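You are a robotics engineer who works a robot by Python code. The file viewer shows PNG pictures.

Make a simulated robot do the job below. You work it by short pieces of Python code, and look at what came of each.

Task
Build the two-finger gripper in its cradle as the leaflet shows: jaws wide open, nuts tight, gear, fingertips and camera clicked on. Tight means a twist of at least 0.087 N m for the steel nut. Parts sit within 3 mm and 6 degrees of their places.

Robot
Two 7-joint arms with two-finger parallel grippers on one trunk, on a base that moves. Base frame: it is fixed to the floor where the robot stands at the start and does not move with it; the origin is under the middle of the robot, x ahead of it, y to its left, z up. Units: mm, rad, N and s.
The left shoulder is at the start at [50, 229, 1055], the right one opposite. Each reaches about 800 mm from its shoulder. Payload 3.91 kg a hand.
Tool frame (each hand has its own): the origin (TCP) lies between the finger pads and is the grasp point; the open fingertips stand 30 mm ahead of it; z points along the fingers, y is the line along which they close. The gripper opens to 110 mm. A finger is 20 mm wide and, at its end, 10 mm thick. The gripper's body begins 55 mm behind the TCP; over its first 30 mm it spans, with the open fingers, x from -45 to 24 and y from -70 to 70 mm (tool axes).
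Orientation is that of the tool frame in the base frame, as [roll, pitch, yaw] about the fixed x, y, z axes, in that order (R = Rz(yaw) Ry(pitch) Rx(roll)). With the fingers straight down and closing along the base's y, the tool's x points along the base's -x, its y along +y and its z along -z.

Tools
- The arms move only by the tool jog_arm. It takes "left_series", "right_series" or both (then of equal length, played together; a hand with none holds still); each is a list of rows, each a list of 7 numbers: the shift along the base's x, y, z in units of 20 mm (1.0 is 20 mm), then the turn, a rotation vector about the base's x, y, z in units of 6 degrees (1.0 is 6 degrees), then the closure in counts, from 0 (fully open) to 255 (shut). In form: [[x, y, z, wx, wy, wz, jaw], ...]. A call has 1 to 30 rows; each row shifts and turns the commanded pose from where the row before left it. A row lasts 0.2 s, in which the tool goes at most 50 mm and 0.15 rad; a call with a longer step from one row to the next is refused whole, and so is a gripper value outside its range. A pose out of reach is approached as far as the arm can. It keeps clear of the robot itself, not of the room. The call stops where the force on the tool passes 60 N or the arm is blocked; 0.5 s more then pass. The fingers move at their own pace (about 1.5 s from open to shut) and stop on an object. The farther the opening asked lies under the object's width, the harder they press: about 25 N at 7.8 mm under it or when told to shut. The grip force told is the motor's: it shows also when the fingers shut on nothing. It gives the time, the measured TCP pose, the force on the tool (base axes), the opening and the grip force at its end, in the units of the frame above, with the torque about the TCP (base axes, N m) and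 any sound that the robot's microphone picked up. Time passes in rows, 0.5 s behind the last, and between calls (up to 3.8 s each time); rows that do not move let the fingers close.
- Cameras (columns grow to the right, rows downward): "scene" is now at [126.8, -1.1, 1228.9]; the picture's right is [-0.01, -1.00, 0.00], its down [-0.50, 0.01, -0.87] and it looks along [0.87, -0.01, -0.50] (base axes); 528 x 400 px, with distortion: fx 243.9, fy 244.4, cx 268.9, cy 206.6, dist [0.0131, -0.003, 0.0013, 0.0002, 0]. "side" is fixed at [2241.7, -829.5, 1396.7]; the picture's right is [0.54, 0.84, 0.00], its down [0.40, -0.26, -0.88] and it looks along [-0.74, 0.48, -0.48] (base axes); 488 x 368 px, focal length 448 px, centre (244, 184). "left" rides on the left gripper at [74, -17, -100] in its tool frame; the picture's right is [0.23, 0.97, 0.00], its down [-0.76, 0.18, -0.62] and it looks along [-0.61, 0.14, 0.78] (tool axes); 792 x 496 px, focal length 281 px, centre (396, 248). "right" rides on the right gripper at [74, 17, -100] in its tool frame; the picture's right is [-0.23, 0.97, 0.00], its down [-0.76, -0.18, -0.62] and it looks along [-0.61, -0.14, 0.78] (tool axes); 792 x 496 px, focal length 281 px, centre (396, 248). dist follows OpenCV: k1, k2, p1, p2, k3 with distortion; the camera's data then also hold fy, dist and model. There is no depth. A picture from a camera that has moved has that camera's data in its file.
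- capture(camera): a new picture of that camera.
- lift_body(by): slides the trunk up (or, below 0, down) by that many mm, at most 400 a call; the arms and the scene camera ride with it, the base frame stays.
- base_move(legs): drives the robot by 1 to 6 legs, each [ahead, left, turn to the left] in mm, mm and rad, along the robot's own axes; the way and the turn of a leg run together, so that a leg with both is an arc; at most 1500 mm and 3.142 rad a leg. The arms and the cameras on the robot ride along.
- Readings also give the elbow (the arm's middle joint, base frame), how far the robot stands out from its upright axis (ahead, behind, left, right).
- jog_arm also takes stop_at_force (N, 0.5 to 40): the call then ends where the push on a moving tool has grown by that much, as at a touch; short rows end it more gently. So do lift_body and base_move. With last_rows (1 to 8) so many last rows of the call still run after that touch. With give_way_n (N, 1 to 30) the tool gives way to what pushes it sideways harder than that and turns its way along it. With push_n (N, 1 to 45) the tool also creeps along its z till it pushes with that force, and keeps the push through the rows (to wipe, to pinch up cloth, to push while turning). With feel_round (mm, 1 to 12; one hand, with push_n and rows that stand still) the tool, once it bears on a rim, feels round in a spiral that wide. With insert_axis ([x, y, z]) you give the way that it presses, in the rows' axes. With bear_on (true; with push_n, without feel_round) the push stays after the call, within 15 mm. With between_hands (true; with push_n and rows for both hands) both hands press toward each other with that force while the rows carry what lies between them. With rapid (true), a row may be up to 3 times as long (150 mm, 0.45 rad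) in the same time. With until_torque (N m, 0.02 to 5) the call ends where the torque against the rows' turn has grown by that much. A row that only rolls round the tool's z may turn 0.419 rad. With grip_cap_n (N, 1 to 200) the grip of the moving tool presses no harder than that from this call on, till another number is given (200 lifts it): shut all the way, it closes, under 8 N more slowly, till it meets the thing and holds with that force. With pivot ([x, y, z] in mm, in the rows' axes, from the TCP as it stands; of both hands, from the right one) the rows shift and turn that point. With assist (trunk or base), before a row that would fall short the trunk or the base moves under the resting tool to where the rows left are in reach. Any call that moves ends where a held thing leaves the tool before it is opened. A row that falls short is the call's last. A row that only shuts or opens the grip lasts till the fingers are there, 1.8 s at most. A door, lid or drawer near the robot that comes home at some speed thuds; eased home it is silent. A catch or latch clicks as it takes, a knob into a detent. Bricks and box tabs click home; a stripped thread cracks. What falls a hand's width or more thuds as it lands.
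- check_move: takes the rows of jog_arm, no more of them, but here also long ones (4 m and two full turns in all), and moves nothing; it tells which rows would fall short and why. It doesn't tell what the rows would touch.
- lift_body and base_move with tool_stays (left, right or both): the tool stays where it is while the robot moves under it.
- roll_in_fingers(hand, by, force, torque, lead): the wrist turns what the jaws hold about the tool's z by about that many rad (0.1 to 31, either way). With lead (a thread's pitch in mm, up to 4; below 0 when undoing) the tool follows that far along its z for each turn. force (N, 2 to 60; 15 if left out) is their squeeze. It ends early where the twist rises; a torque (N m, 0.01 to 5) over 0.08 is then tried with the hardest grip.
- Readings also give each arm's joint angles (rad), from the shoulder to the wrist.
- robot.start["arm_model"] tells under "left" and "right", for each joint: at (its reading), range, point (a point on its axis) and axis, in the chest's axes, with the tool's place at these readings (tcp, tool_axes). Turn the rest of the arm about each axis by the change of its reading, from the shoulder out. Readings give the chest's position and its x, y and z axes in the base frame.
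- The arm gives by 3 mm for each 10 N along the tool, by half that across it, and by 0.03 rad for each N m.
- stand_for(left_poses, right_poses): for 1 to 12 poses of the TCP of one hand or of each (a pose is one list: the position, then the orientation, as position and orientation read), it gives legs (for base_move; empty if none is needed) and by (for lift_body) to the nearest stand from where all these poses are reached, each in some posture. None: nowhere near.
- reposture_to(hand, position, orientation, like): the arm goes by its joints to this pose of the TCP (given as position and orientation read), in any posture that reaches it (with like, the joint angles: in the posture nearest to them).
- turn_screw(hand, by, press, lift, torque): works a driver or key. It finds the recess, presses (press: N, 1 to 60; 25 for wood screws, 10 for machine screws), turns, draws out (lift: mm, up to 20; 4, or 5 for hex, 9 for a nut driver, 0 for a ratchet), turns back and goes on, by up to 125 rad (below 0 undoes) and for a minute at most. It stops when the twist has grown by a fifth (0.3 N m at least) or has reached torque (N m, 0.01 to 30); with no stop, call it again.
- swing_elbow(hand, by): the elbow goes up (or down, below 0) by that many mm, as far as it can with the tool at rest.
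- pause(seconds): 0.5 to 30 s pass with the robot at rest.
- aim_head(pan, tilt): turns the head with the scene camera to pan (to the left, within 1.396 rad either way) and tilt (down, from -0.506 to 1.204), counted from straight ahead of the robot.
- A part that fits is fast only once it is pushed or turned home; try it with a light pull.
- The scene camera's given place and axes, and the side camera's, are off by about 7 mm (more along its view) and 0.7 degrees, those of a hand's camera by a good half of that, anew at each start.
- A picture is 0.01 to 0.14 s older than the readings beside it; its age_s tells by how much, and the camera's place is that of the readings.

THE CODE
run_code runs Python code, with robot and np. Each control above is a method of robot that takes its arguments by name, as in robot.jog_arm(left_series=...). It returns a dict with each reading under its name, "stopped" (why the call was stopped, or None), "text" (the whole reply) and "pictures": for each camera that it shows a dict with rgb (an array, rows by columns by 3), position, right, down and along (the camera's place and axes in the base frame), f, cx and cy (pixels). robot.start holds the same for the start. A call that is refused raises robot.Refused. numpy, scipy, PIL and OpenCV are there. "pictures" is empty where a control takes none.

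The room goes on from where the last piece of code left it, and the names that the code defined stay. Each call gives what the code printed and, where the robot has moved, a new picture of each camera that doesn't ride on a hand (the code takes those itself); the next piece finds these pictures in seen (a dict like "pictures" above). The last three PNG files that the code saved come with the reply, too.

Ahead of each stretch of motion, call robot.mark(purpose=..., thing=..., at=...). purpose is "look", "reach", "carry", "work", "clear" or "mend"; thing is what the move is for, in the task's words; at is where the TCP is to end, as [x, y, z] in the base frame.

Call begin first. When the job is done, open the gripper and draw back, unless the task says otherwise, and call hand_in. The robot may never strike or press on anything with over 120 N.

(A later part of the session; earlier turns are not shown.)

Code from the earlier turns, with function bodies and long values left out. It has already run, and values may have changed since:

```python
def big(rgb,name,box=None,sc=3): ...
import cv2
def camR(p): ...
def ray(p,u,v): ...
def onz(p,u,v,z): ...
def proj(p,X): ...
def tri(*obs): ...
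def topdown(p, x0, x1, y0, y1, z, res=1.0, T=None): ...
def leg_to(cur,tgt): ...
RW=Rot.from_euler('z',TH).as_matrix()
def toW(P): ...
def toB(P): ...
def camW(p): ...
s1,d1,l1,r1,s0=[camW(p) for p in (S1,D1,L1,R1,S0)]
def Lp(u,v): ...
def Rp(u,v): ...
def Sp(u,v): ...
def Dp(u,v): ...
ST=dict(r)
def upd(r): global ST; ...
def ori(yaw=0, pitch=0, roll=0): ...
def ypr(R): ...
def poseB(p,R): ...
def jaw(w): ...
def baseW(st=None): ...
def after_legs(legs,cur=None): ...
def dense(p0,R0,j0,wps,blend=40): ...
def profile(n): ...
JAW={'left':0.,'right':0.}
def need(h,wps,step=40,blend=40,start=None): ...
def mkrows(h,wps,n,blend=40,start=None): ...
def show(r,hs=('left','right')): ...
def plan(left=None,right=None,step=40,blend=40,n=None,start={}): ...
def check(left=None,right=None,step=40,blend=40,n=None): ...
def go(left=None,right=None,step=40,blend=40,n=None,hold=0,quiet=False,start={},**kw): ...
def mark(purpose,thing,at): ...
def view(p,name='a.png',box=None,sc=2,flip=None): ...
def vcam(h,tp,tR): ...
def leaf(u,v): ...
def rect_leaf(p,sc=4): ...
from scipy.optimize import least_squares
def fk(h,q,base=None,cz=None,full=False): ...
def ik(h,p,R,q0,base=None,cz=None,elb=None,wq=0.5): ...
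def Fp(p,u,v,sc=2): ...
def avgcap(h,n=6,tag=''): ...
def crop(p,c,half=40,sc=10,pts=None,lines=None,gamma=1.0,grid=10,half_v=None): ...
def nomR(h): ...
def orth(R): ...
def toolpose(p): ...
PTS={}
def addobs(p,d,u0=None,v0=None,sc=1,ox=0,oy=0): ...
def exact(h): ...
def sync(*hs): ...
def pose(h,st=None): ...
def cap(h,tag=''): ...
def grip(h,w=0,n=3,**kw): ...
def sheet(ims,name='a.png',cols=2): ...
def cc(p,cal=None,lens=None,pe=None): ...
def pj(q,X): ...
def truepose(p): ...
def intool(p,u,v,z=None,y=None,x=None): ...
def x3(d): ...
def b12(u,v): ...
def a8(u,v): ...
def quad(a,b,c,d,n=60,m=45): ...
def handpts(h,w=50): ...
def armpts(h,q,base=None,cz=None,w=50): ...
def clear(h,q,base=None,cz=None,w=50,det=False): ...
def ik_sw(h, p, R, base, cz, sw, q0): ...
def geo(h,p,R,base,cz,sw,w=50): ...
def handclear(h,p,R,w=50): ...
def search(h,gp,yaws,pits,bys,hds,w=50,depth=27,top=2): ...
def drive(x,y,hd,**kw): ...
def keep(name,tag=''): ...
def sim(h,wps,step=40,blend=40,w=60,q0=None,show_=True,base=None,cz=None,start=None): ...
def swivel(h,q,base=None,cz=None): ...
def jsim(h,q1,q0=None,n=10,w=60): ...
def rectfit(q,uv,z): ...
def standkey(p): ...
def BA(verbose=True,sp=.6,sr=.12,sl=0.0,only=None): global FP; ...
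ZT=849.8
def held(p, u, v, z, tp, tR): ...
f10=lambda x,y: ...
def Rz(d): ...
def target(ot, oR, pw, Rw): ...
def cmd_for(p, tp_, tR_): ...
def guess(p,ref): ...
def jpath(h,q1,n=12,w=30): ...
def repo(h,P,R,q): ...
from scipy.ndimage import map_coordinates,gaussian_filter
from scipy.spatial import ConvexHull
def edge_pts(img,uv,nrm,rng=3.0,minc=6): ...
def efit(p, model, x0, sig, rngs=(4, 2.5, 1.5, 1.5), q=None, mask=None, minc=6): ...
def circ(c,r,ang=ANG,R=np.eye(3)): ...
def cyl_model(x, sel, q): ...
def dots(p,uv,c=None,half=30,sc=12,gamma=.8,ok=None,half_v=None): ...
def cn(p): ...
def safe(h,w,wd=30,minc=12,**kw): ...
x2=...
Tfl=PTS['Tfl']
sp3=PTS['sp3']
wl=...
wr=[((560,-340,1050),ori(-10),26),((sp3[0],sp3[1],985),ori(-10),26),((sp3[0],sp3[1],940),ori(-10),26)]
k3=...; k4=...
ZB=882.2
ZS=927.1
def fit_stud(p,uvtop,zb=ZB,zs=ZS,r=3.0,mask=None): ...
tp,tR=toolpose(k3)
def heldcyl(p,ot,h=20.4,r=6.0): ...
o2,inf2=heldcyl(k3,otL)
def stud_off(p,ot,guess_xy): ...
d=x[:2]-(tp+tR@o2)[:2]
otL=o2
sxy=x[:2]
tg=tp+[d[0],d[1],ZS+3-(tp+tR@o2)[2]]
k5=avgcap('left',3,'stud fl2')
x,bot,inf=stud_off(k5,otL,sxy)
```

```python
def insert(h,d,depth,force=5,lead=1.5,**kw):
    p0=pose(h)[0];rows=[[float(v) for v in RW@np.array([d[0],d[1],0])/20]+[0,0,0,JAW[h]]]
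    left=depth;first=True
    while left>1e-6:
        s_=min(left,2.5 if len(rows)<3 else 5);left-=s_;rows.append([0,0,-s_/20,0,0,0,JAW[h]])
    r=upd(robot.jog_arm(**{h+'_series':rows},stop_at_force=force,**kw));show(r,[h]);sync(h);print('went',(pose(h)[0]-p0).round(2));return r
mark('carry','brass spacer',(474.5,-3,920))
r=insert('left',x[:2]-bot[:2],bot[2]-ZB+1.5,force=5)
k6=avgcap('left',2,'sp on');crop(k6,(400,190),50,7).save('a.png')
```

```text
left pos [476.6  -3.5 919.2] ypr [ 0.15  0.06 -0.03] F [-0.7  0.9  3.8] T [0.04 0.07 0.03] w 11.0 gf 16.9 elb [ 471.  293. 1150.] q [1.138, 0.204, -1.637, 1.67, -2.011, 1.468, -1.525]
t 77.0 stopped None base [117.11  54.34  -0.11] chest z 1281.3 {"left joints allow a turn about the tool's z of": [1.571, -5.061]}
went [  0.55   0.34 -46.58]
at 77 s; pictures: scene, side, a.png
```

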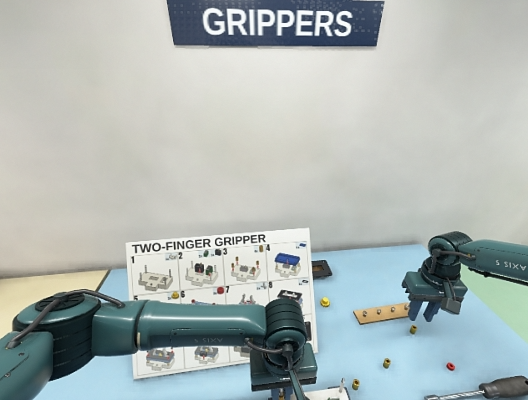

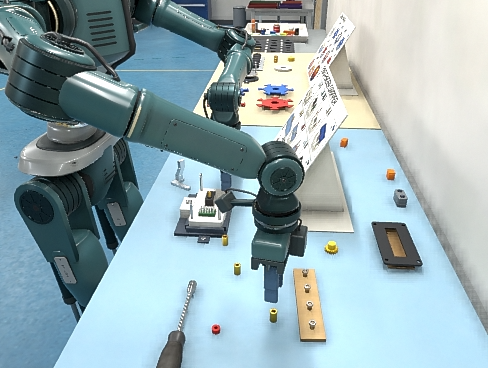

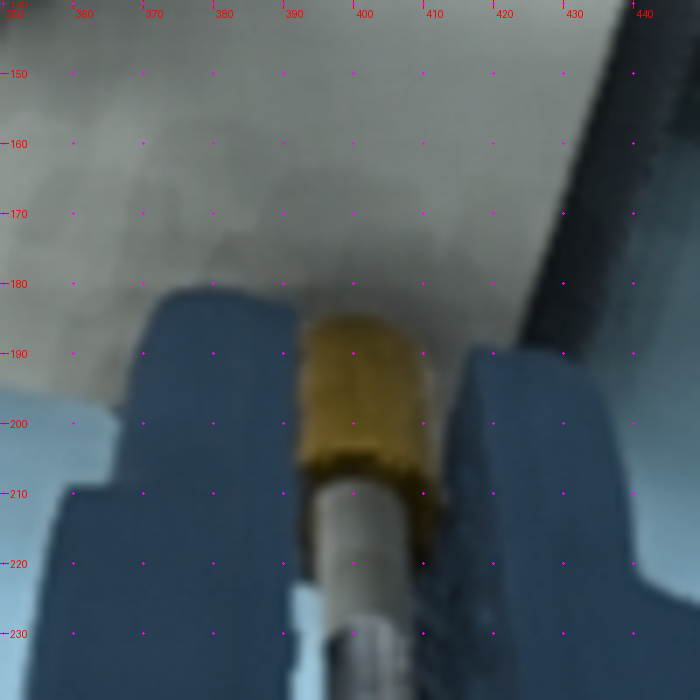

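```python
def find_cyl(p,guess,h,r,uvtop=None,rngs=(2.5,1.5,1.25)):
    q=cn(p);P0=guess if uvtop is None else onz(q,*uvtop,ZT+h)
    return efit(p,cyl_model,[P0[0],P0[1],ZT,h,r],[5,5,.01,.3,.1],q=q,rngs=rngs)
x,inf=find_cyl(k4,None,20.4,6.0,(397.5,179.3),(1.5,1.5,1.25));print(x,inf['n'],inf['mad'],pose('right')[0])
im1=dots(k4,inf['uv'],ok=inf['ok'],half=22,sc=12)
ql=cc(l1);BP=[onz(ql,(u+.5)/1.5-.5,(v+.5)/1.5-.5,862) for u,v in[(710,201),(843,229),(811,290),(685,268)]];print(np.array(BP));BPc=np.mean(BP,0)
r=grip('left',21,2);sync('left','right');p0=pose('left')[0]
wl=[(p0+[0,0,65],None,21),((470,150,1020),ori(45),60),((BPc[0],BPc[1],1010),ori(88),96)]
wr=[((x[0],x[1],915),None,23),((x[0],x[1],889),None,22)]
if inf['mad']<.3 and safe('left',wl,96):
    mark('reach','brass spacer',(x[0],x[1],889))
    r=go(left=wl,right=wr);r=grip('right',0,1,grip_cap_n=20)
    k7=avgcap('right',3,'sp3b');tp,tR=toolpose(k7);x2,inf=find_cyl(k7,tp,20.4,6.0);otR=tR.T@(np.array([x2[0],x2[1],ZT])-tp);print(tp,otR,inf['n'],inf['mad'])
    b1=avgcap('left',3,'blue1');view(b1,'b.png',sc=1.6)
    sheet([im1,dots(k7,inf['uv'],ok=inf['ok'],half=30,sc=10)],'a.png')
```

```text
[ 600.03 -371.96  849.8    20.42    6.11] 50 0.1 [ 598.56 -369.44  939.1 ]
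[[411.03 229.43 862.  ]
 [406.7  350.28 862.  ]
 [465.64 355.37 862.  ]
 [471.83 230.79 862.  ]]
left pos [476.6  -3.5 919.2] ypr [ 0.15  0.06 -0.03] F [ 0.2  0.2 -0.9] T [-0.01 -0.01  0.01] w 21.1 gf 0.1 elb [ 471.  293. 1150.] q [1.138, 0.206, -1.637, 1.672, -2.011, 1.468, -1.525]
t 78.2 stopped None base [117.11  54.34  -0.11] chest z 1281.2 {'left_mean force': [-0.17, -0.08, -0.01], 'right_mean force': [-0.08, 0.07, -0.24], "left joints allow a turn about the tool's z of": [1.571, -5.061]}
17 rows: every row is in reach
min clearance 95 at 0 q [ 1.06  1.32 -1.37  2.4  -1.87  1.46 -0.42]
left pos [ 438.9  287.9 1008.5] ypr [87.75  0.11 -0.15] F [ 0.7 -0.1 -0.1] T [ 0.02  0.   -0.04] w 95.8 gf 0.1 elb [ 317.  563. 1228.] q [1.045, 1.285, -1.346, 2.386, -1.878, 1.485, -0.401]
right pos [ 599.7 -372.4  889.8] ypr [-9.99 -0.    0.21] F [0.5 0.4 0. ] T [ 0.04 -0.02  0.05] w 23.1 gf 0.1 elb [ 339. -406. 1231.] q [1.388, 0.791, -1.969, 1.108, -1.442, 1.038, -2.768]
t 82.5 stopped None base [117.11  54.34  -0.11] chest z 1281.2 {"left joints allow a turn about the tool's z of": [2.618, -3.316], "right joints allow a turn about the tool's z of": [5.76, -0.175]}
right pos [ 599.8 -372.3  889.8] ypr [-9.99 -0.    0.21] F [ 0.1 -0.4 -0.4] T [ 0.    0.01 -0.02] w 11.6 gf 18.4 elb [ 339. -406. 1231.] q [1.388, 0.791, -1.969, 1.108, -1.442, 1.038, -2.768]
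t 83.5 stopped None base [117.11  54.34  -0.11] chest z 1281.2 {'left_mean force': [-0.07, 0.13, 0.29], 'right_mean force': [-0.16, 0.11, 0.19], "right joints allow a turn about the tool's z of": [5.76, -0.175]}
[ 599.98 -374.45  889.85] [ 1.06 -0.09 40.05] 50 0.22
at 84 s; pictures: scene, side, b.png, a.png
```

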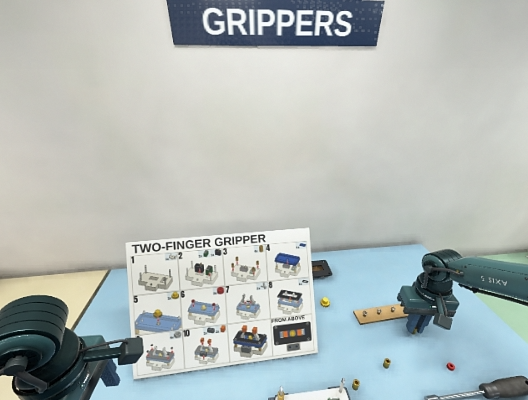

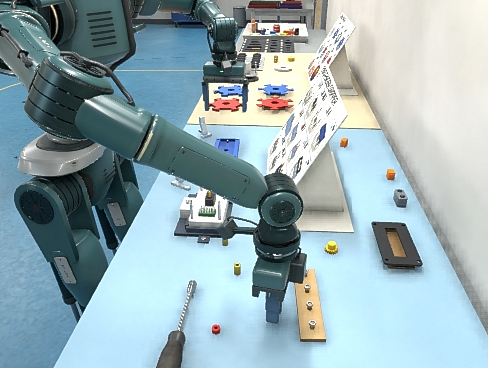

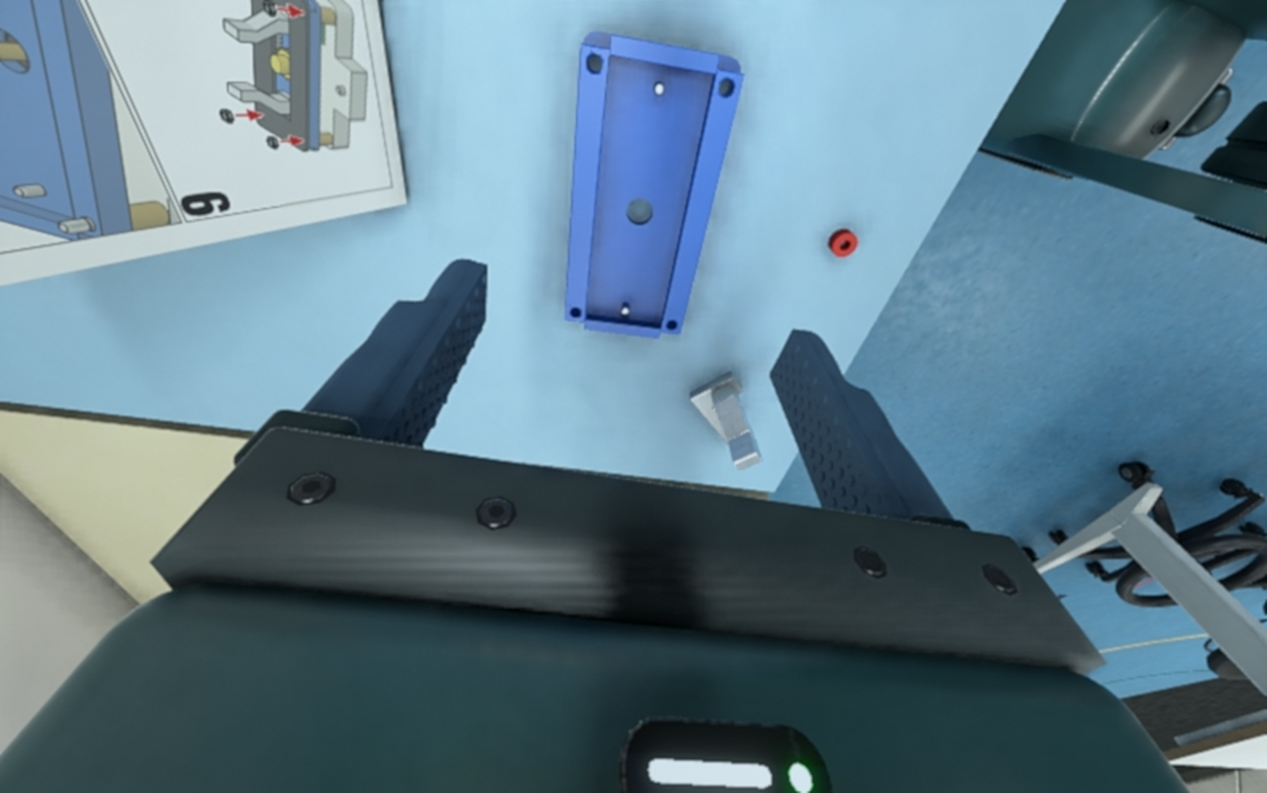

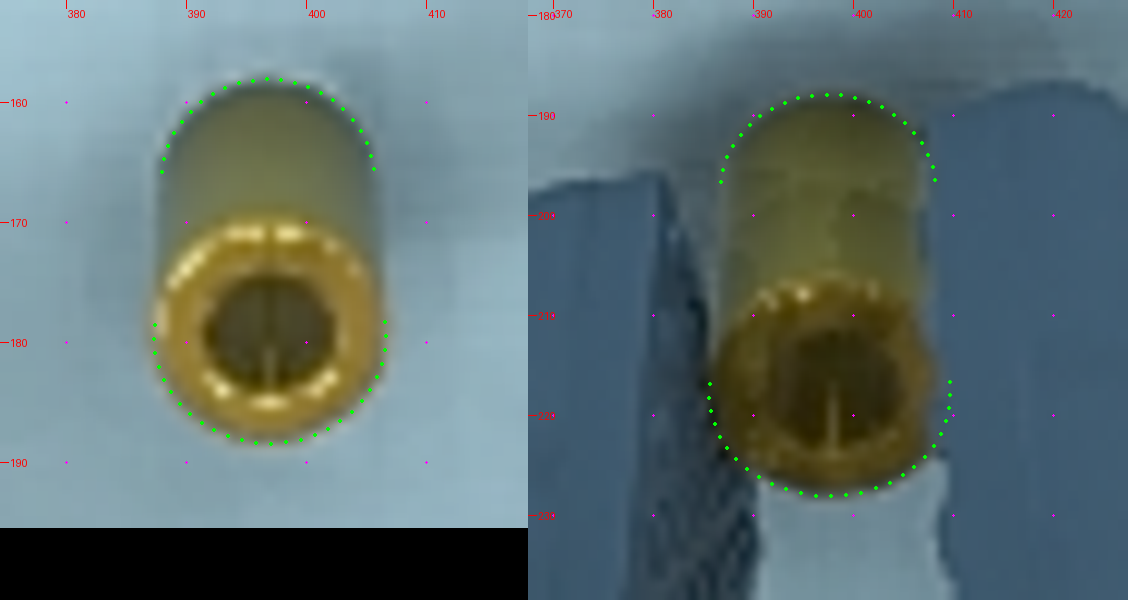

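```python
def over_stud(h,ot,name,via,yaw=0,off=(0,0)):
    T=PTS[name]+[off[0],off[1],0];R=ori(yaw);b_=np.array([T[0],T[1],ZS+5])-R@ot;p0=pose(h)[0]
    w=[(p0+[0,0,60],None)]+via+[(b_+[0,0,28],R),(b_,R)]
    if not safe(h,w,12,blend=50): return
    mark('carry','brass spacer',b_-[0,0,50]);go(**{h:w},blend=50)
    p=avgcap(h,3,'stud '+name);o2,inf2=heldcyl(p,ot);x,bot,inf=stud_off(p,o2,T[:2])
    if inf['mad']>.25 or np.linalg.norm(x[:2]-T[:2])>1.5: x,bot,inf=stud_off(p,o2,x[:2])
    print('ot',o2,'stud',x,inf['n'],inf['mad'],'bottom',bot,'d',x[:2]-bot[:2])
    dots(p,np.vstack([inf['uv'],inf2['uv']]),ok=np.r_[inf['ok'],inf2['ok']],half=30,half_v=42,sc=10).save('a.png');return p,x,bot
res=over_stud('right',otR,'Tnl',[((500,-200,1000),ori(-5))])
```

```text
16 rows: every row is in reach
min clearance 112 at 6 q [ 1.53  0.31 -1.95  2.06 -1.8   1.25 -1.45]
right pos [417.4  -1.9 971.6] ypr [-0.14  0.06 -0.38] F [-0.4 -0.  -0.5] T [ 0.    0.   -0.02] w 11.6 gf 18.8 elb [ 430. -283. 1264.] q [1.555, 0.309, -1.962, 2.065, -1.78, 1.237, -1.456]
t 87.1 stopped None base [117.05  54.42  -0.11] chest z 1277.0 {"right joints allow a turn about the tool's z of": [4.712, -1.571]}
ot [ 1.04 -0.13 40.05] stud [417.19  -5.13   0.     2.92] 29 0.12 bottom [416.84  -3.08 930.57] d [ 0.35 -2.05]
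at 87 s; pictures: scene, side, a.png
```

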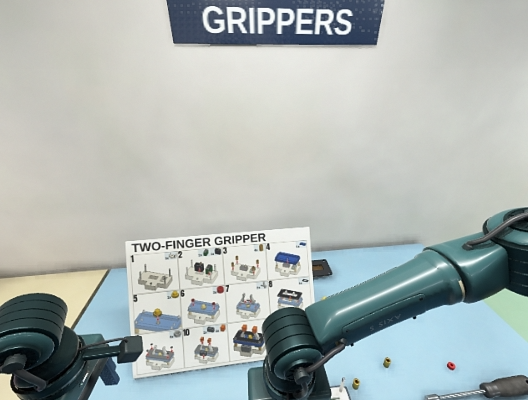

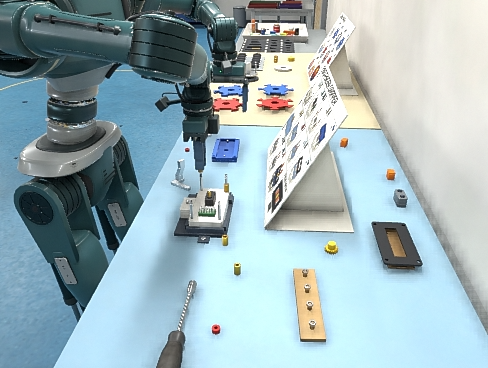

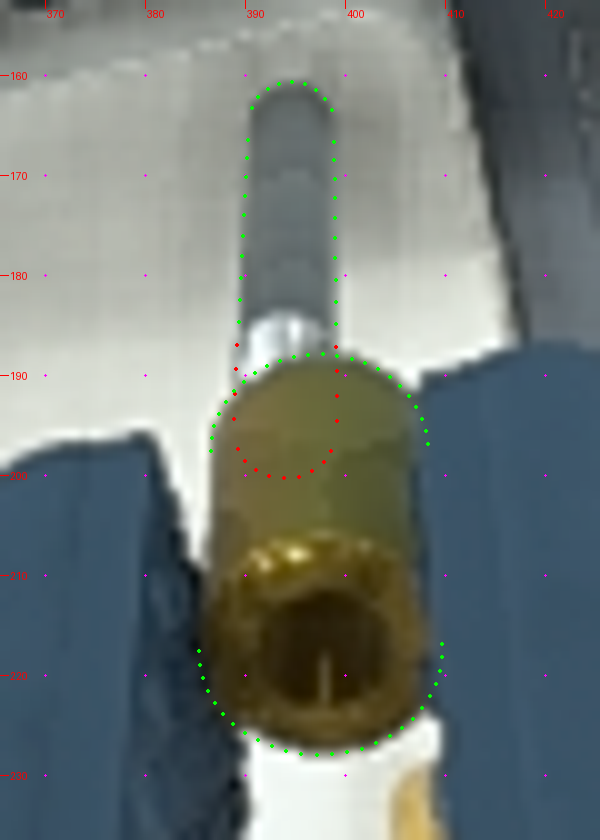

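```python
p,x,bot=res
r=insert('right',x[:2]-bot[:2],bot[2]-ZB+1.5,force=5)
k=avgcap('right',2,'sp on');crop(k,(400,190),50,6).save('a.png');print(pose('right')[0][2]-otR[2])
```

```text
right pos [418.8  -3.6 921.8] ypr [-0.14  0.17 -0.38] F [-0.7  0.4  0. ] T [ 0.   -0.02  0.04] w 11.6 gf 19.1 elb [ 428. -278. 1236.] q [1.461, 0.29, -2.033, 1.99, -1.89, 1.176, -1.459]
t 89.9 stopped None base [117.05  54.42  -0.11] chest z 1277.0 {"right joints allow a turn about the tool's z of": [5.061, -1.571]}
went [ -0.37  -1.82 -48.52]
882.0482612521322
at 90 s; pictures: scene, side, a.png
```

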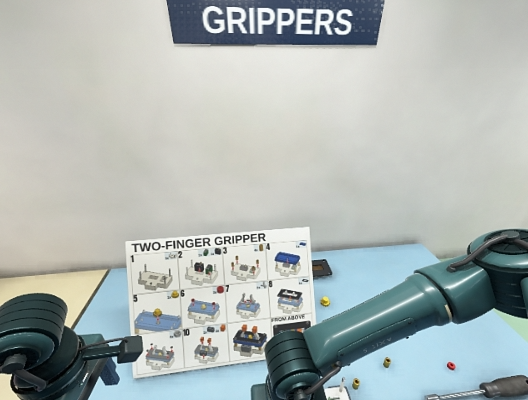

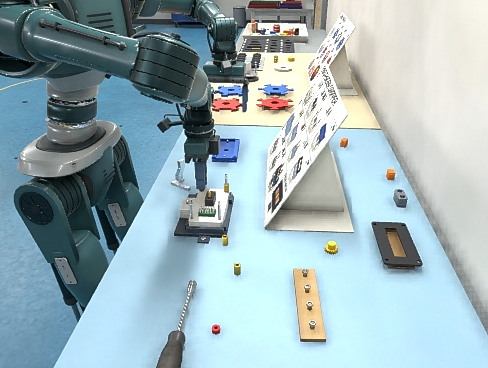

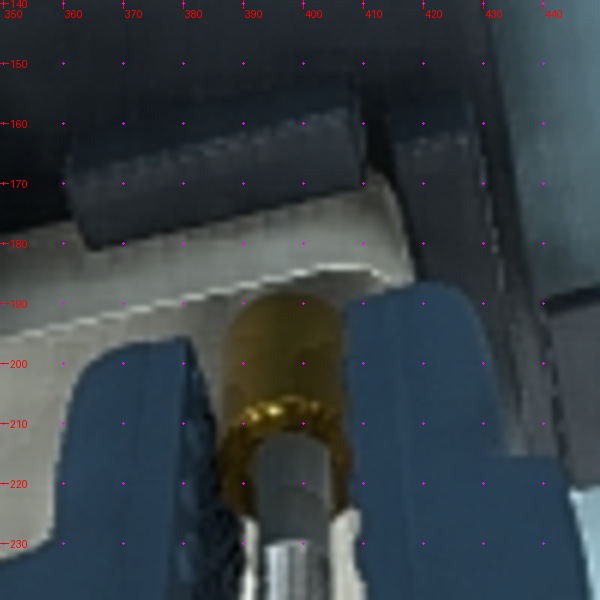

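```python
def fetch_spacer(h,name,yaw,via):
    P=PTS[name];grip(h,21,2);sync(h);p0=pose(h)[0]
    w=[(p0+[0,0,62],None,21)]+via+[((P[0],P[1],965),ori(yaw),25),((P[0],P[1],930),ori(yaw),25)]
    if not safe(h,w,25,blend=45): return
    mark('reach','brass spacer',(P[0],P[1],891));go(**{h:w},blend=45)
    p=avgcap(h,3,name+'a');best=None
    for dx in(0,-1.5,1.5):
        for dy in(0,-1.5,1.5):
            x,inf=find_cyl(p,P+[dx,dy,0],20.4,6.05,rngs=(1.5,1.5,1.25));sc=inf['mad']+3*(1-inf['n']/inf['N'])+abs(x[3]-20.4)*.3
            if best is None or sc<best[0]: best=(sc,x,inf)
    sc,x,inf=best;print('found',x,inf['n'],inf['mad']);im1=dots(p,inf['uv'],ok=inf['ok'],half=22,sc=10)
    if sc>.5: im1.save('b.png');return
    go(**{h:[((x[0],x[1],891),ori(yaw),22)]},step=18,quiet=True);grip(h,0,1,grip_cap_n=20)
    p=avgcap(h,3,name+'b');tp,tR=toolpose(p);x2,inf=find_cyl(p,tp+tR@[.5,0,0],20.4,6.0);ot=tR.T@(np.array([x2[0],x2[1],ZT])-tp);print(tp,ot,inf['n'],inf['mad'])
    sheet([im1,dots(p,inf['uv'],ok=inf['ok'],half=28,sc=8)],'b.png');return ot
mark('clear','brass spacer',pose('right')[0]+[0,0,60])
otR=fetch_spacer('right','sp2',0,[((480,-170,990),ori(0),25)])
if otR is not None and ST['right_gripper_width']>10: res=over_stud('right',otR,'Tnr',[((470,-195,990),ori(18))],yaw=30,off=(.7,-.5))
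```

```text
right pos [418.9  -3.6 921.8] ypr [-0.14  0.06 -0.38] F [ 0.5  1.3 -0.7] T [0.04 0.02 0.02] w 20.7 gf 0.0 elb [ 428. -278. 1236.] q [1.461, 0.29, -2.033, 1.99, -1.89, 1.176, -1.459]
t 90.7 stopped None base [117.11  54.34  -0.11] chest z 1277.0 {'left_mean force': [0.09, 0.04, -0.09], 'right_mean force': [-0.02, -0.21, -0.05], "right joints allow a turn about the tool's z of": [5.061, -1.571]}
13 rows: every row is in reach
min clearance 103 at 12 q [ 1.55  0.88 -2.06  1.73 -1.67  1.08 -2.38]
right pos [ 529.7 -260.3  929.1] ypr [-0.25 -0.17  0.15] F [-0.6 -0.4 -0.2] T [ 0.02  0.01 -0.01] w 24.8 gf 0.0 elb [ 320. -422. 1266.] q [1.55, 0.88, -2.072, 1.71, -1.662, 1.063, -2.391]
t 93.7 stopped None base [117.11  54.34  -0.11] chest z 1280.7 {"right joints allow a turn about the tool's z of": [5.411, -0.524]}
found [ 529.03 -259.18  849.8    20.32    6.22] 50 0.12
right pos [ 529.8 -258.   890.6] ypr [-0.14  0.29 -0.09] F [-0.7  0.6 -0.1] T [ 0.01 -0.01  0.02] w 11.1 gf 16.2 elb [ 333. -417. 1248.] q [1.463, 0.836, -2.082, 1.641, -1.707, 0.984, -2.382]
t 95.8 stopped None base [117.11  54.34  -0.11] chest z 1280.6 {'left_mean force': [-0.1, -0.15, 0.22], 'right_mean force': [-0.07, -0.12, 0.24], "right joints allow a turn about the tool's z of": [5.411, -0.524]}
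[ 527.93 -260.38  891.11] [ 1.05 -0.09 41.31] 50 0.21
10 rows: every row is in reach
min clearance 94 at 0 q [ 1.61  0.73 -2.06  2.22 -1.84  1.19 -2.24]
right pos [ 422.3 -125.8  971.9] ypr [30.11 -0.06  0.38] F [-0.7 -0.6  0. ] T [-0.02 -0.    0.  ] w 11.1 gf 15.9 elb [ 358. -396. 1288.] q [1.628, 0.733, -2.08, 2.21, -1.827, 1.168, -2.258]
t 98.2 stopped None base [117.11  54.34  -0.11] chest z 1279.6 {"right joints allow a turn about the tool's z of": [5.411, -0.698]}
ot [ 0.42 -0.18 41.31] stud [ 416.79 -127.43   -0.01    2.88] 35 0.06 bottom [ 420.93 -126.78  930.77] d [-4.14 -0.66]
at 98 s; pictures: scene, side, b.png, a.png
```

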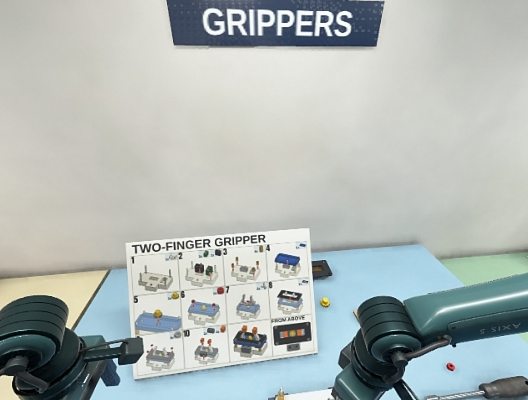

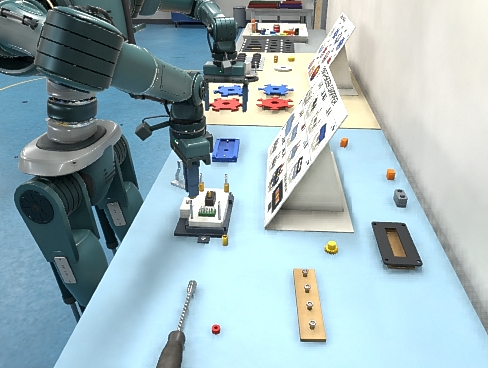

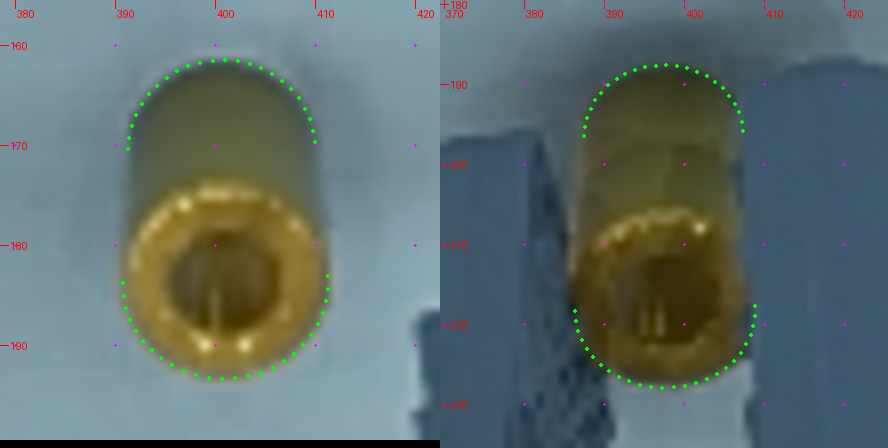

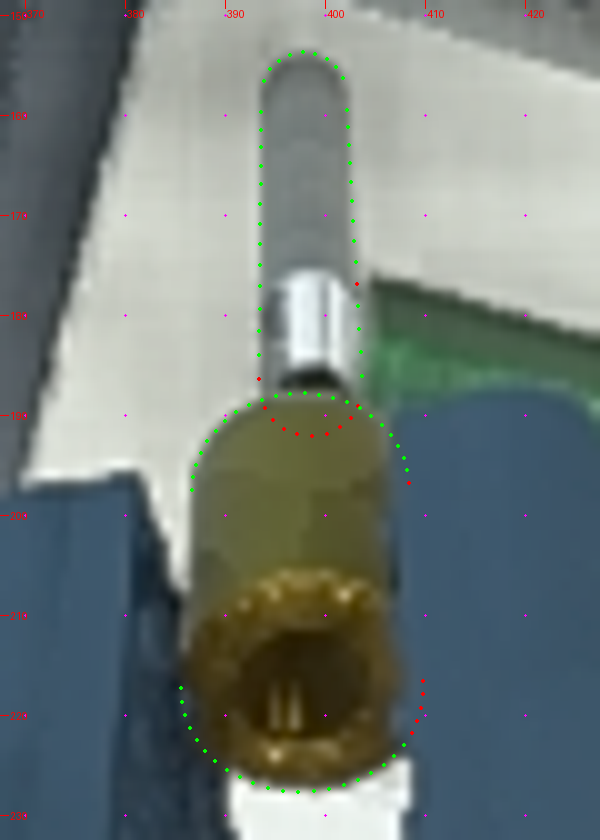

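```python
p,x,bot=res
r=insert('right',x[:2]-bot[:2],bot[2]-ZB+1.5,force=5);zb=pose('right')[0][2]-otR[2];print('bottom z',zb)
if zb<884.5:
    mark('clear','brass spacer',pose('right')[0]+[0,0,60])
    otR=fetch_spacer('right','sp1',-65,[])
    if otR is not None and ST['right_gripper_width']>10:
        mark('carry','brass spacer',(476.6,-127,923));p0=pose('right')[0]
        res=over_stud('right',otR,'Tfr',[(p0+[0,0,105],ori(-55))],yaw=-45)
```

```text
right pos [ 416.4 -126.5  958.3] ypr [29.94  0.17  0.21] F [-0.2 -0.1 -0.3] T [ 0.01 -0.02  0.02] w 11.1 gf 15.6 elb [ 358. -395. 1275.] q [1.592, 0.731, -2.1, 2.204, -1.883, 1.148, -2.239]
t 100.1 stopped stopped in row 7 (right hand): the force on the tool changed by as much as was asked; the commanded pose now lies on the row's line, as far along as the tool got base [117.05  54.42  -0.11] chest z 1279.5 {"right joints allow a turn about the tool's z of": [5.411, -0.873], 'stopped in row 7 (right hand)': "the force on the tool changed by as much as was asked; the commanded pose now lies on the row's line, as far along as the tool got"}
went [ -3.99  -2.07 -14.  ]
bottom z 916.7730825500682
at 100 s; pictures: scene, side
```

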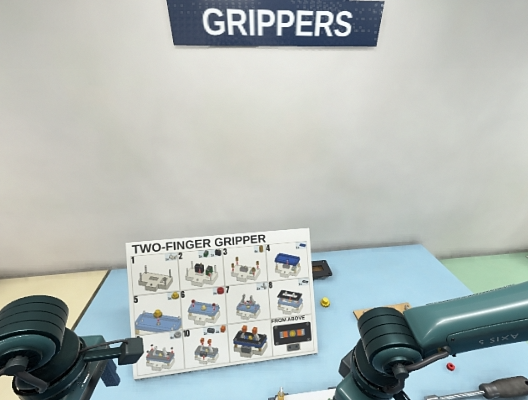

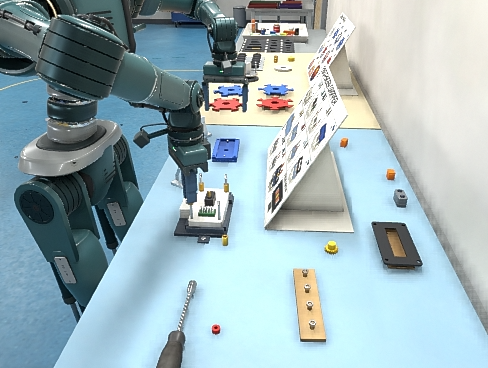

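```python
p=avgcap('right',3,'stuck');o2,inf2=heldcyl(p,otR);x,bot,inf=stud_off(p,o2,x[:2]);print(o2,x,bot,inf['n'],inf['mad'],x[:2]-bot[:2])
dots(p,np.vstack([inf['uv'],inf2['uv']]),ok=np.r_[inf['ok'],inf2['ok']],half=30,half_v=42,sc=10).save('a.png')
```

```text
[ 0.03 -0.14 41.31] [ 417.33 -128.33   -0.01    2.85] [ 417.42 -128.63  916.77] 21 0.05 [-0.1  0.3]
at 100 s; pictures: a.png
```

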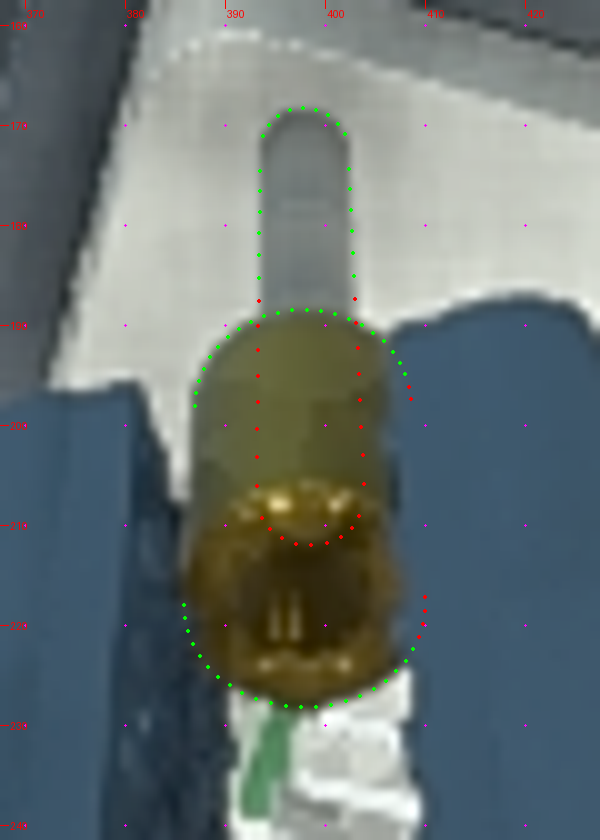

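```python
r=insert('right',(x[:2]-bot[:2])*.7,bot[2]-ZB+1.5,force=6);zb=pose('right')[0][2]-otR[2];print('bottom z',zb)
if zb<884.5:
    mark('clear','brass spacer',pose('right')[0]+[0,0,60])
    otR=fetch_spacer('right','sp1',-65,[])
    if otR is not None and ST['right_gripper_width']>10:
        mark('carry','brass spacer',(476.6,-127,923));p0=pose('right')[0]
        res=over_stud('right',otR,'Tfr',[(p0+[0,0,105],ori(-55))],yaw=-45)
```

```text
right pos [ 416.6 -125.6  922.7] ypr [29.94  0.29  0.21] F [2.3 1.6 0.3] T [ 0.02 -0.06 -0.02] w 11.1 gf 16.2 elb [ 363. -388. 1253.] q [1.51, 0.703, -2.131, 2.145, -1.97, 1.1, -2.224]
t 102.4 stopped None base [117.11  54.34  -0.11] chest z 1279.6 {"right joints allow a turn about the tool's z of": [5.934, -0.873]}
went [ -0.11   1.7  -34.82]
bottom z 881.948831861512
right pos [ 416.5 -125.4  921.8] ypr [30.06  0.11 -0.21] F [0.3 0.7 0.3] T [0.01 0.01 0.01] w 21.1 gf 0.0 elb [ 364. -387. 1254.] q [1.508, 0.698, -2.133, 2.143, -1.974, 1.107, -2.218]
t 103.2 stopped None base [117.11  54.34  -0.11] chest z 1279.6 {'left_mean force': [-0.23, -0.08, 0.07], 'right_mean force': [0.11, 0.86, -0.17], "right joints allow a turn about the tool's z of": [5.934, -0.873]}
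18 rows: every row is in reach
min clearance 84 at 17 q [ 1.47  0.76 -1.98  1.9  -1.82  1.15 -0.91]
right pos [ 493.3 -168.4  929.3] ypr [-64.89  -0.06   0.21] F [ 0.4 -0.4  0.3] T [-0.01 -0.01 -0.03] w 25.1 gf 0.2 elb [ 350. -401. 1246.] q [1.475, 0.768, -1.981, 1.899, -1.81, 1.143, -0.92]
t 107.2 stopped None base [117.11  54.34  -0.11] chest z 1279.1 {"right joints allow a turn about the tool's z of": [4.014, -2.094]}
found [ 493.05 -169.96  849.8    20.12    5.83] 50 0.13
right pos [ 493.2 -168.9  890.9] ypr [-64.89  -0.06   0.21] F [-0.5 -0.4  0.2] T [ 0.01  0.02 -0.02] w 11.0 gf 16.8 elb [ 352. -390. 1226.] q [1.395, 0.73, -2.002, 1.826, -1.869, 1.082, -0.916]
t 109.3 stopped None base [117.11  54.34  -0.11] chest z 1279.1 {'left_mean force': [-0.01, -0.15, -0.41], 'right_mean force': [-0.01, -0.17, 0.32], "right joints allow a turn about the tool's z of": [4.014, -2.094]}
[ 493.84 -170.14  891.34] [-0.15 -0.15 41.54] 49 0.26
7 rows: every row is in reach
min clearance 74 at 0 q [ 1.55  0.69 -1.94  2.02 -1.76  1.23 -1.1 ]
right pos [ 475.4 -126.1  972.2] ypr [-45.4   -0.11  -0.32] F [-0.4  0.7 -1. ] T [ 0.01  0.02 -0.03] w 11.0 gf 16.8 elb [ 368. -384. 1267.] q [1.562, 0.695, -1.958, 2.011, -1.749, 1.223, -1.11]
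t 111.2 stopped None base [117.11  54.34  -0.11] chest z 1277.6 {"right joints allow a turn about the tool's z of": [4.189, -1.92]}
ot [-0.91 -0.5  41.54] stud [ 475.3  -126.46   -0.01    2.99] 30 0.16 bottom [ 475.53 -127.84  930.69] d [-0.22  1.38]
at 111 s; pictures: scene, side, b.png, a.png
```

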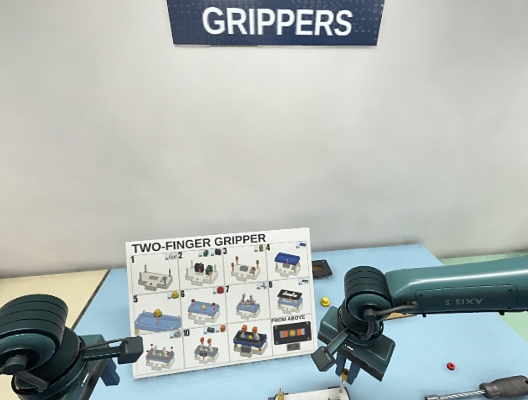

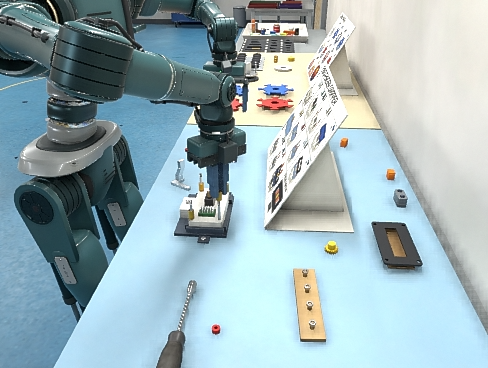

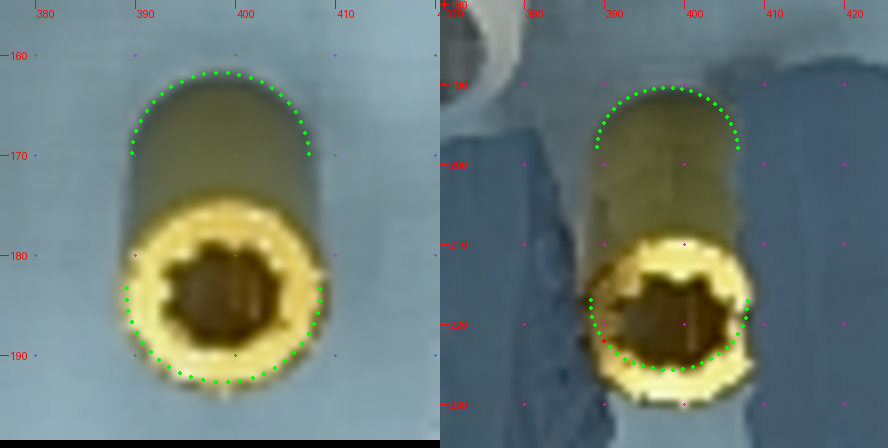

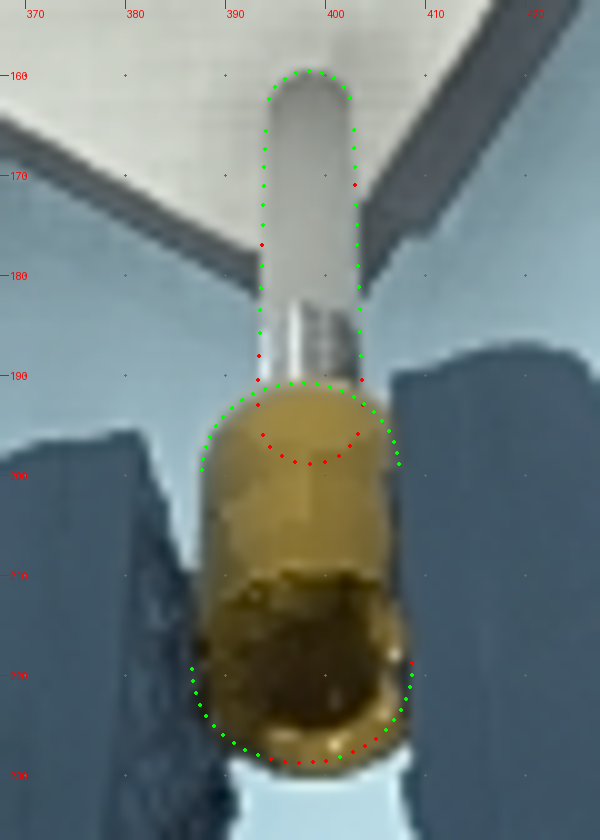

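```python
def efit(p,model,x0,sig,rngs=(4,2.5,1.5,1.5),q=None,mask=None,minc=6,feat=None):
    q=q or cc(p);img=p['rgb'].astype(float) if feat is None else np.repeat(feat(p['rgb'].astype(float))[...,None],3,2)/1.732
    img=gaussian_filter(img,(.5,.5,0));x=np.array(x0,float);x0=x.copy();sig=np.array(sig,float)
    for rng in rngs:
        A,B,sel=model(x,None,q);uv=pj(q,A);t=pj(q,B)-uv;t/=np.linalg.norm(t,axis=1)[:,None]+1e-9;n=np.c_[-t[:,1],t[:,0]]
        d,ok=edge_pts(img,uv,n,rng,minc);ok&=(uv[:,0]>2)&(uv[:,0]<img.shape[1]-3)&(uv[:,1]>2)&(uv[:,1]<img.shape[0]-3)
        if mask is not None: ok&=mask(uv)
        tg=uv+n*d[:,None];raw=lambda z:((pj(q,model(z,sel,q)[0])-tg)*n).sum(1)[ok];cs=max(.5,rng*.4)
        def res(z):
            e=raw(z);return np.r_[np.sign(e)*np.sqrt(np.log1p((e/cs)**2))*cs/.5,(z-x0)/sig]
        x=least_squares(res,x).x
    e=raw(x)
    return x,dict(n=int(ok.sum()),N=len(ok),mad=round(float(np.median(np.abs(e))),2) if ok.sum() else 9,uv=pj(q,model(x,sel,q)[0]),ok=ok)
p,x,bot=res
r=insert('right',(-.55,1.35),bot[2]-ZB+1.5,force=6);zb=pose('right')[0][2]-otR[2];print('bottom z',zb)
sheet([crop(b1,(410,115),70,7,half_v=105,gamma=.8),crop(b1,(490,215),60,7,half_v=90)],'a.png')
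```

```text
right pos [ 477.  -124.6  958.8] ypr [-45.12  -0.11  -0.21] F [-0.  -0.3 -0.1] T [0.03 0.01 0.02] w 11.0 gf 16.7 elb [ 369. -382. 1261.] q [1.531, 0.679, -1.969, 1.991, -1.778, 1.204, -1.107]
t 113.0 stopped stopped in row 7 (right hand): the force on the tool changed by as much as was asked; the commanded pose now lies on the row's line, as far along as the tool got base [117.05  54.42  -0.11] chest z 1277.5 {"right joints allow a turn about the tool's z of": [4.189, -1.92], 'stopped in row 7 (right hand)': "the force on the tool changed by as much as was asked; the commanded pose now lies on the row's line, as far along as the tool got"}
went [  1.11   0.48 -12.87]
bottom z 917.8190409180323
at 113 s; pictures: scene, side, a.png
```

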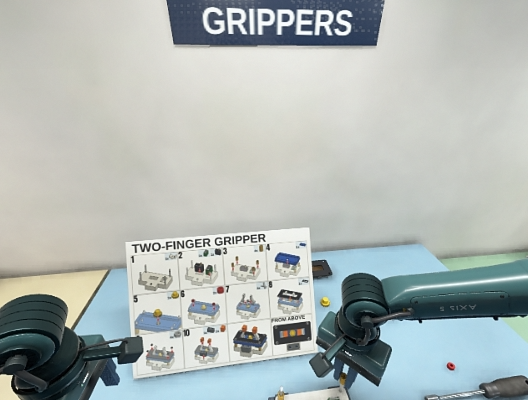

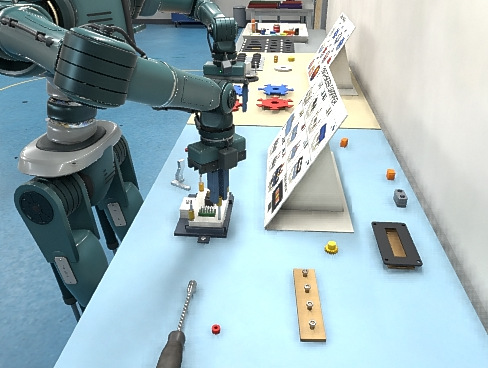

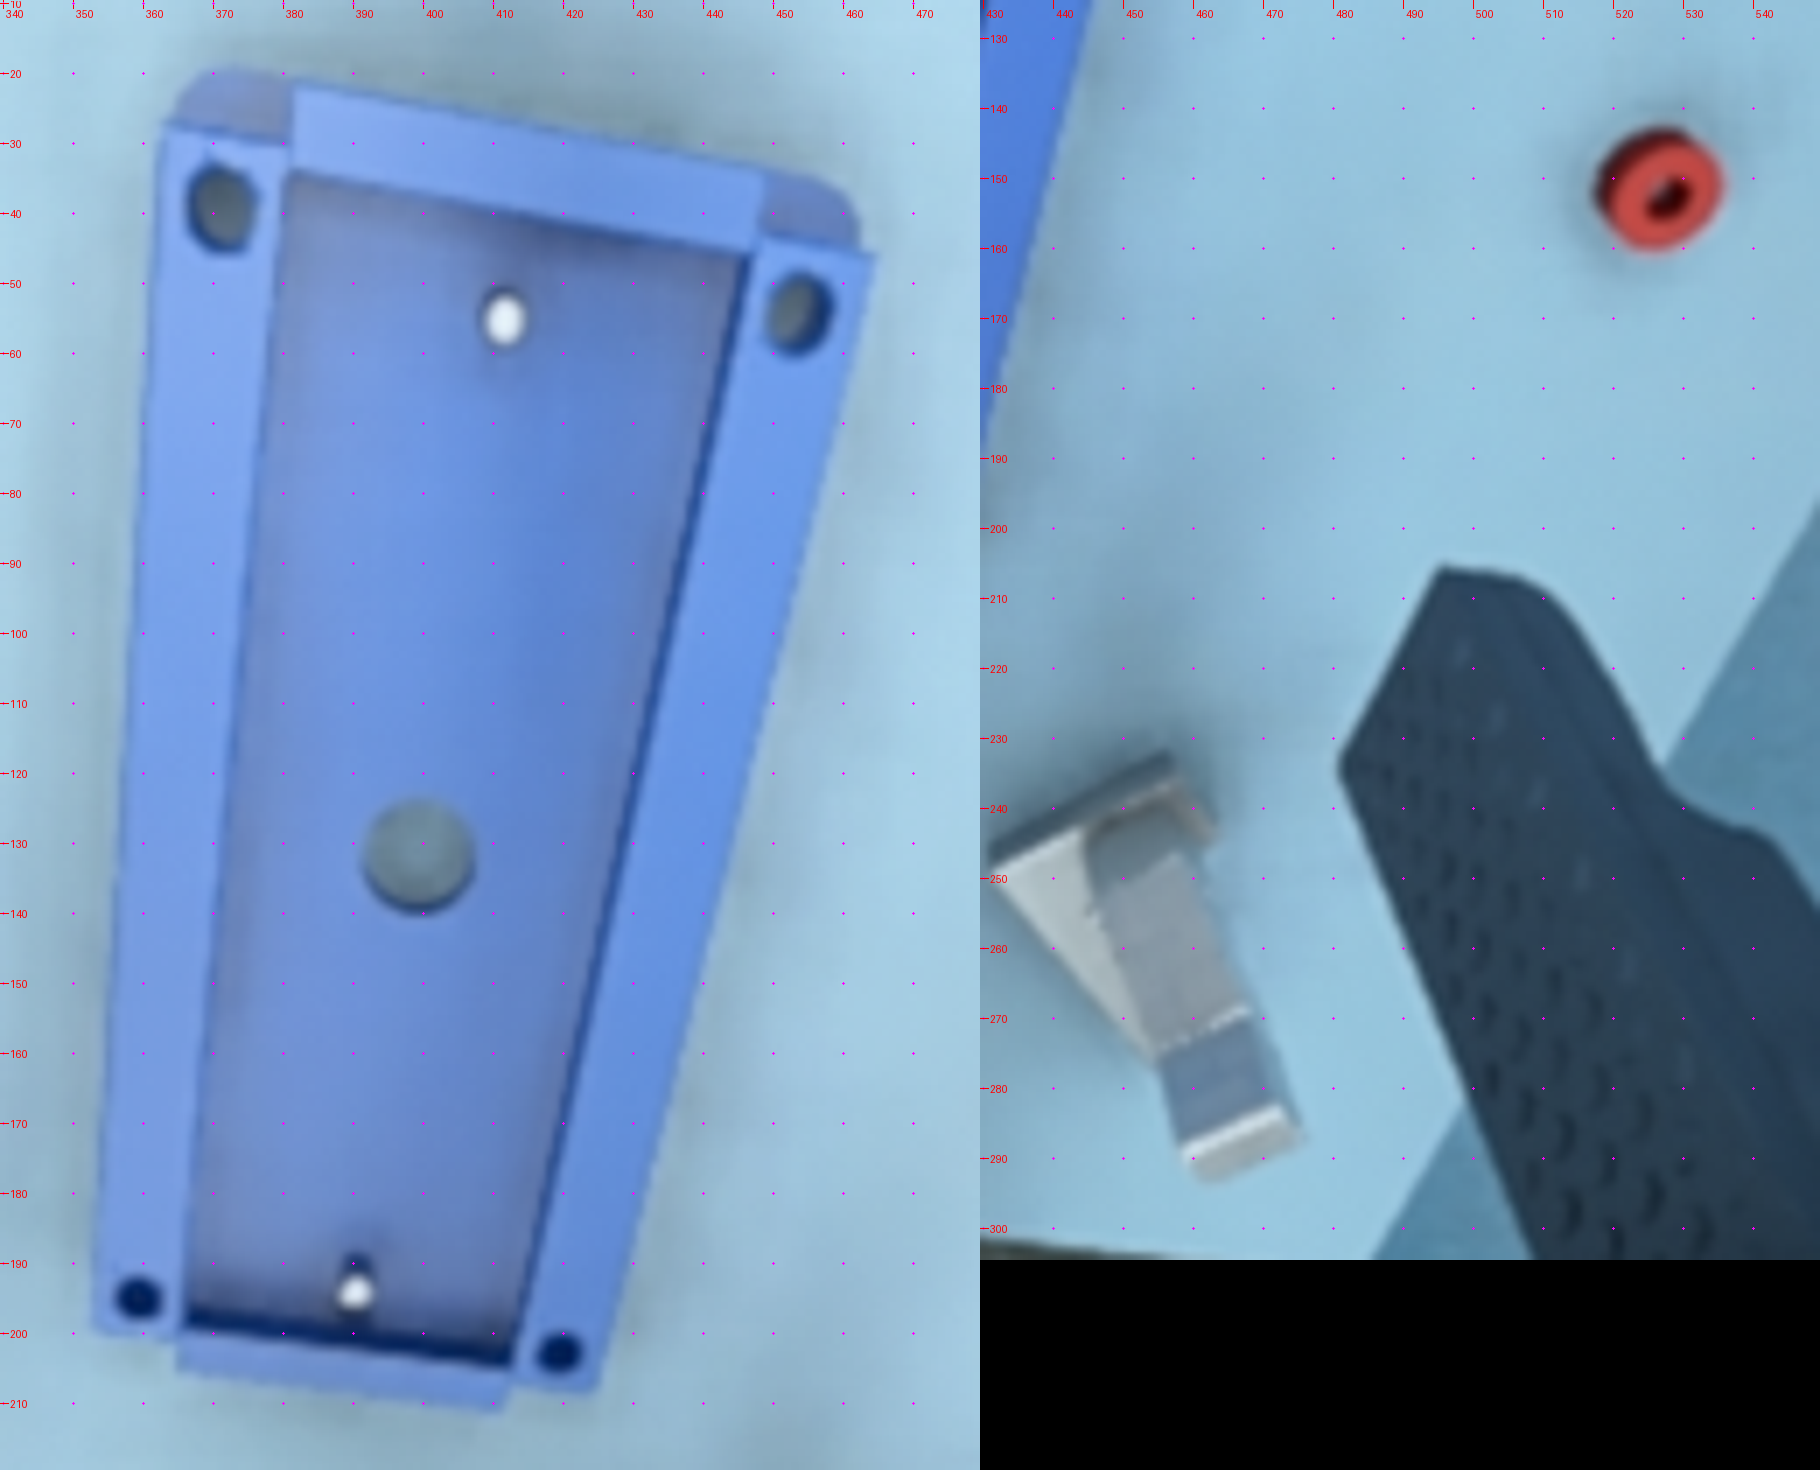

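```python
p=avgcap('right',3,'stuck2');o2,inf2=heldcyl(p,np.array([-1.1,-.2,41.54]));x,bot,inf=stud_off(p,o2,x[:2]);print(o2,x,bot,inf['n'],inf['mad'],x[:2]-bot[:2])
dots(p,np.vstack([inf['uv'],inf2['uv']]),ok=np.r_[inf['ok'],inf2['ok']],half=30,half_v=42,sc=8).save('a.png')
if np.linalg.norm(x[:2]-bot[:2])<1.8:
    r=insert('right',(x[:2]-bot[:2])*.8,bot[2]-ZB+1.5,force=6);zb=pose('right')[0][2]-otR[2];print('bottom z',zb)
q=cn(b1);f7=lambda x,y:(340+x/7-.5,10+y/7-.5)
HB=[f7(221,209),f7(799,314),f7(560,1353),f7(138,1297)]
for z in(860,862,864): print(rectfit(q,HB,z),rectfit(q,[f7(163,120),f7(878,253),f7(598,1393),f7(92,1335)],z),rectfit(q,[f7(289,169),f7(752,256),f7(513,1368),f7(184,1327)],z)[1:3])
for z in(853,855): print(onz(q,*f7(419,855),z),onz(q,*f7(505,320),z+8),onz(q,*f7(355,1293),z+8))
print('red1',onz(q,527.5,152.3,858.5))
```

```text
[-1.62 -0.27 41.54] [ 475.35 -124.96   -0.03    2.82] [ 477.32 -127.71  917.81] 25 0.19 [-1.97  2.75]
(array([436.75, 292.34, 860.  ]), np.float64(60.3), np.float64(124.3), np.float64(-177.7), np.float64(92.2)) (array([436.51, 292.41, 860.  ]), np.float64(73.2), np.float64(136.9), np.float64(-177.2), np.float64(92.3)) (np.float64(47.5), np.float64(132.1))
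(array([436.89, 291.73, 862.  ]), np.float64(59.8), np.float64(123.3), np.float64(-177.7), np.float64(92.2)) (array([436.65, 291.81, 862.  ]), np.float64(72.6), np.float64(135.8), np.float64(-177.2), np.float64(92.3)) (np.float64(47.2), np.float64(131.0))
(array([437.03, 291.12, 864.  ]), np.float64(59.3), np.float64(122.3), np.float64(-177.7), np.float64(92.2)) (array([436.79, 291.2 , 864.  ]), np.float64(72.0), np.float64(134.7), np.float64(-177.2), np.float64(92.3)) (np.float64(46.8), np.float64(129.9))
[436.89 291.53 853.  ] [439.06 235.1  861.  ] [434.75 348.78 861.  ]
[437.03 290.94 855.  ] [439.18 234.95 863.  ] [434.9  347.71 863.  ]
red1 [321.29 285.98 858.5 ]
at 113 s; pictures: a.png
```

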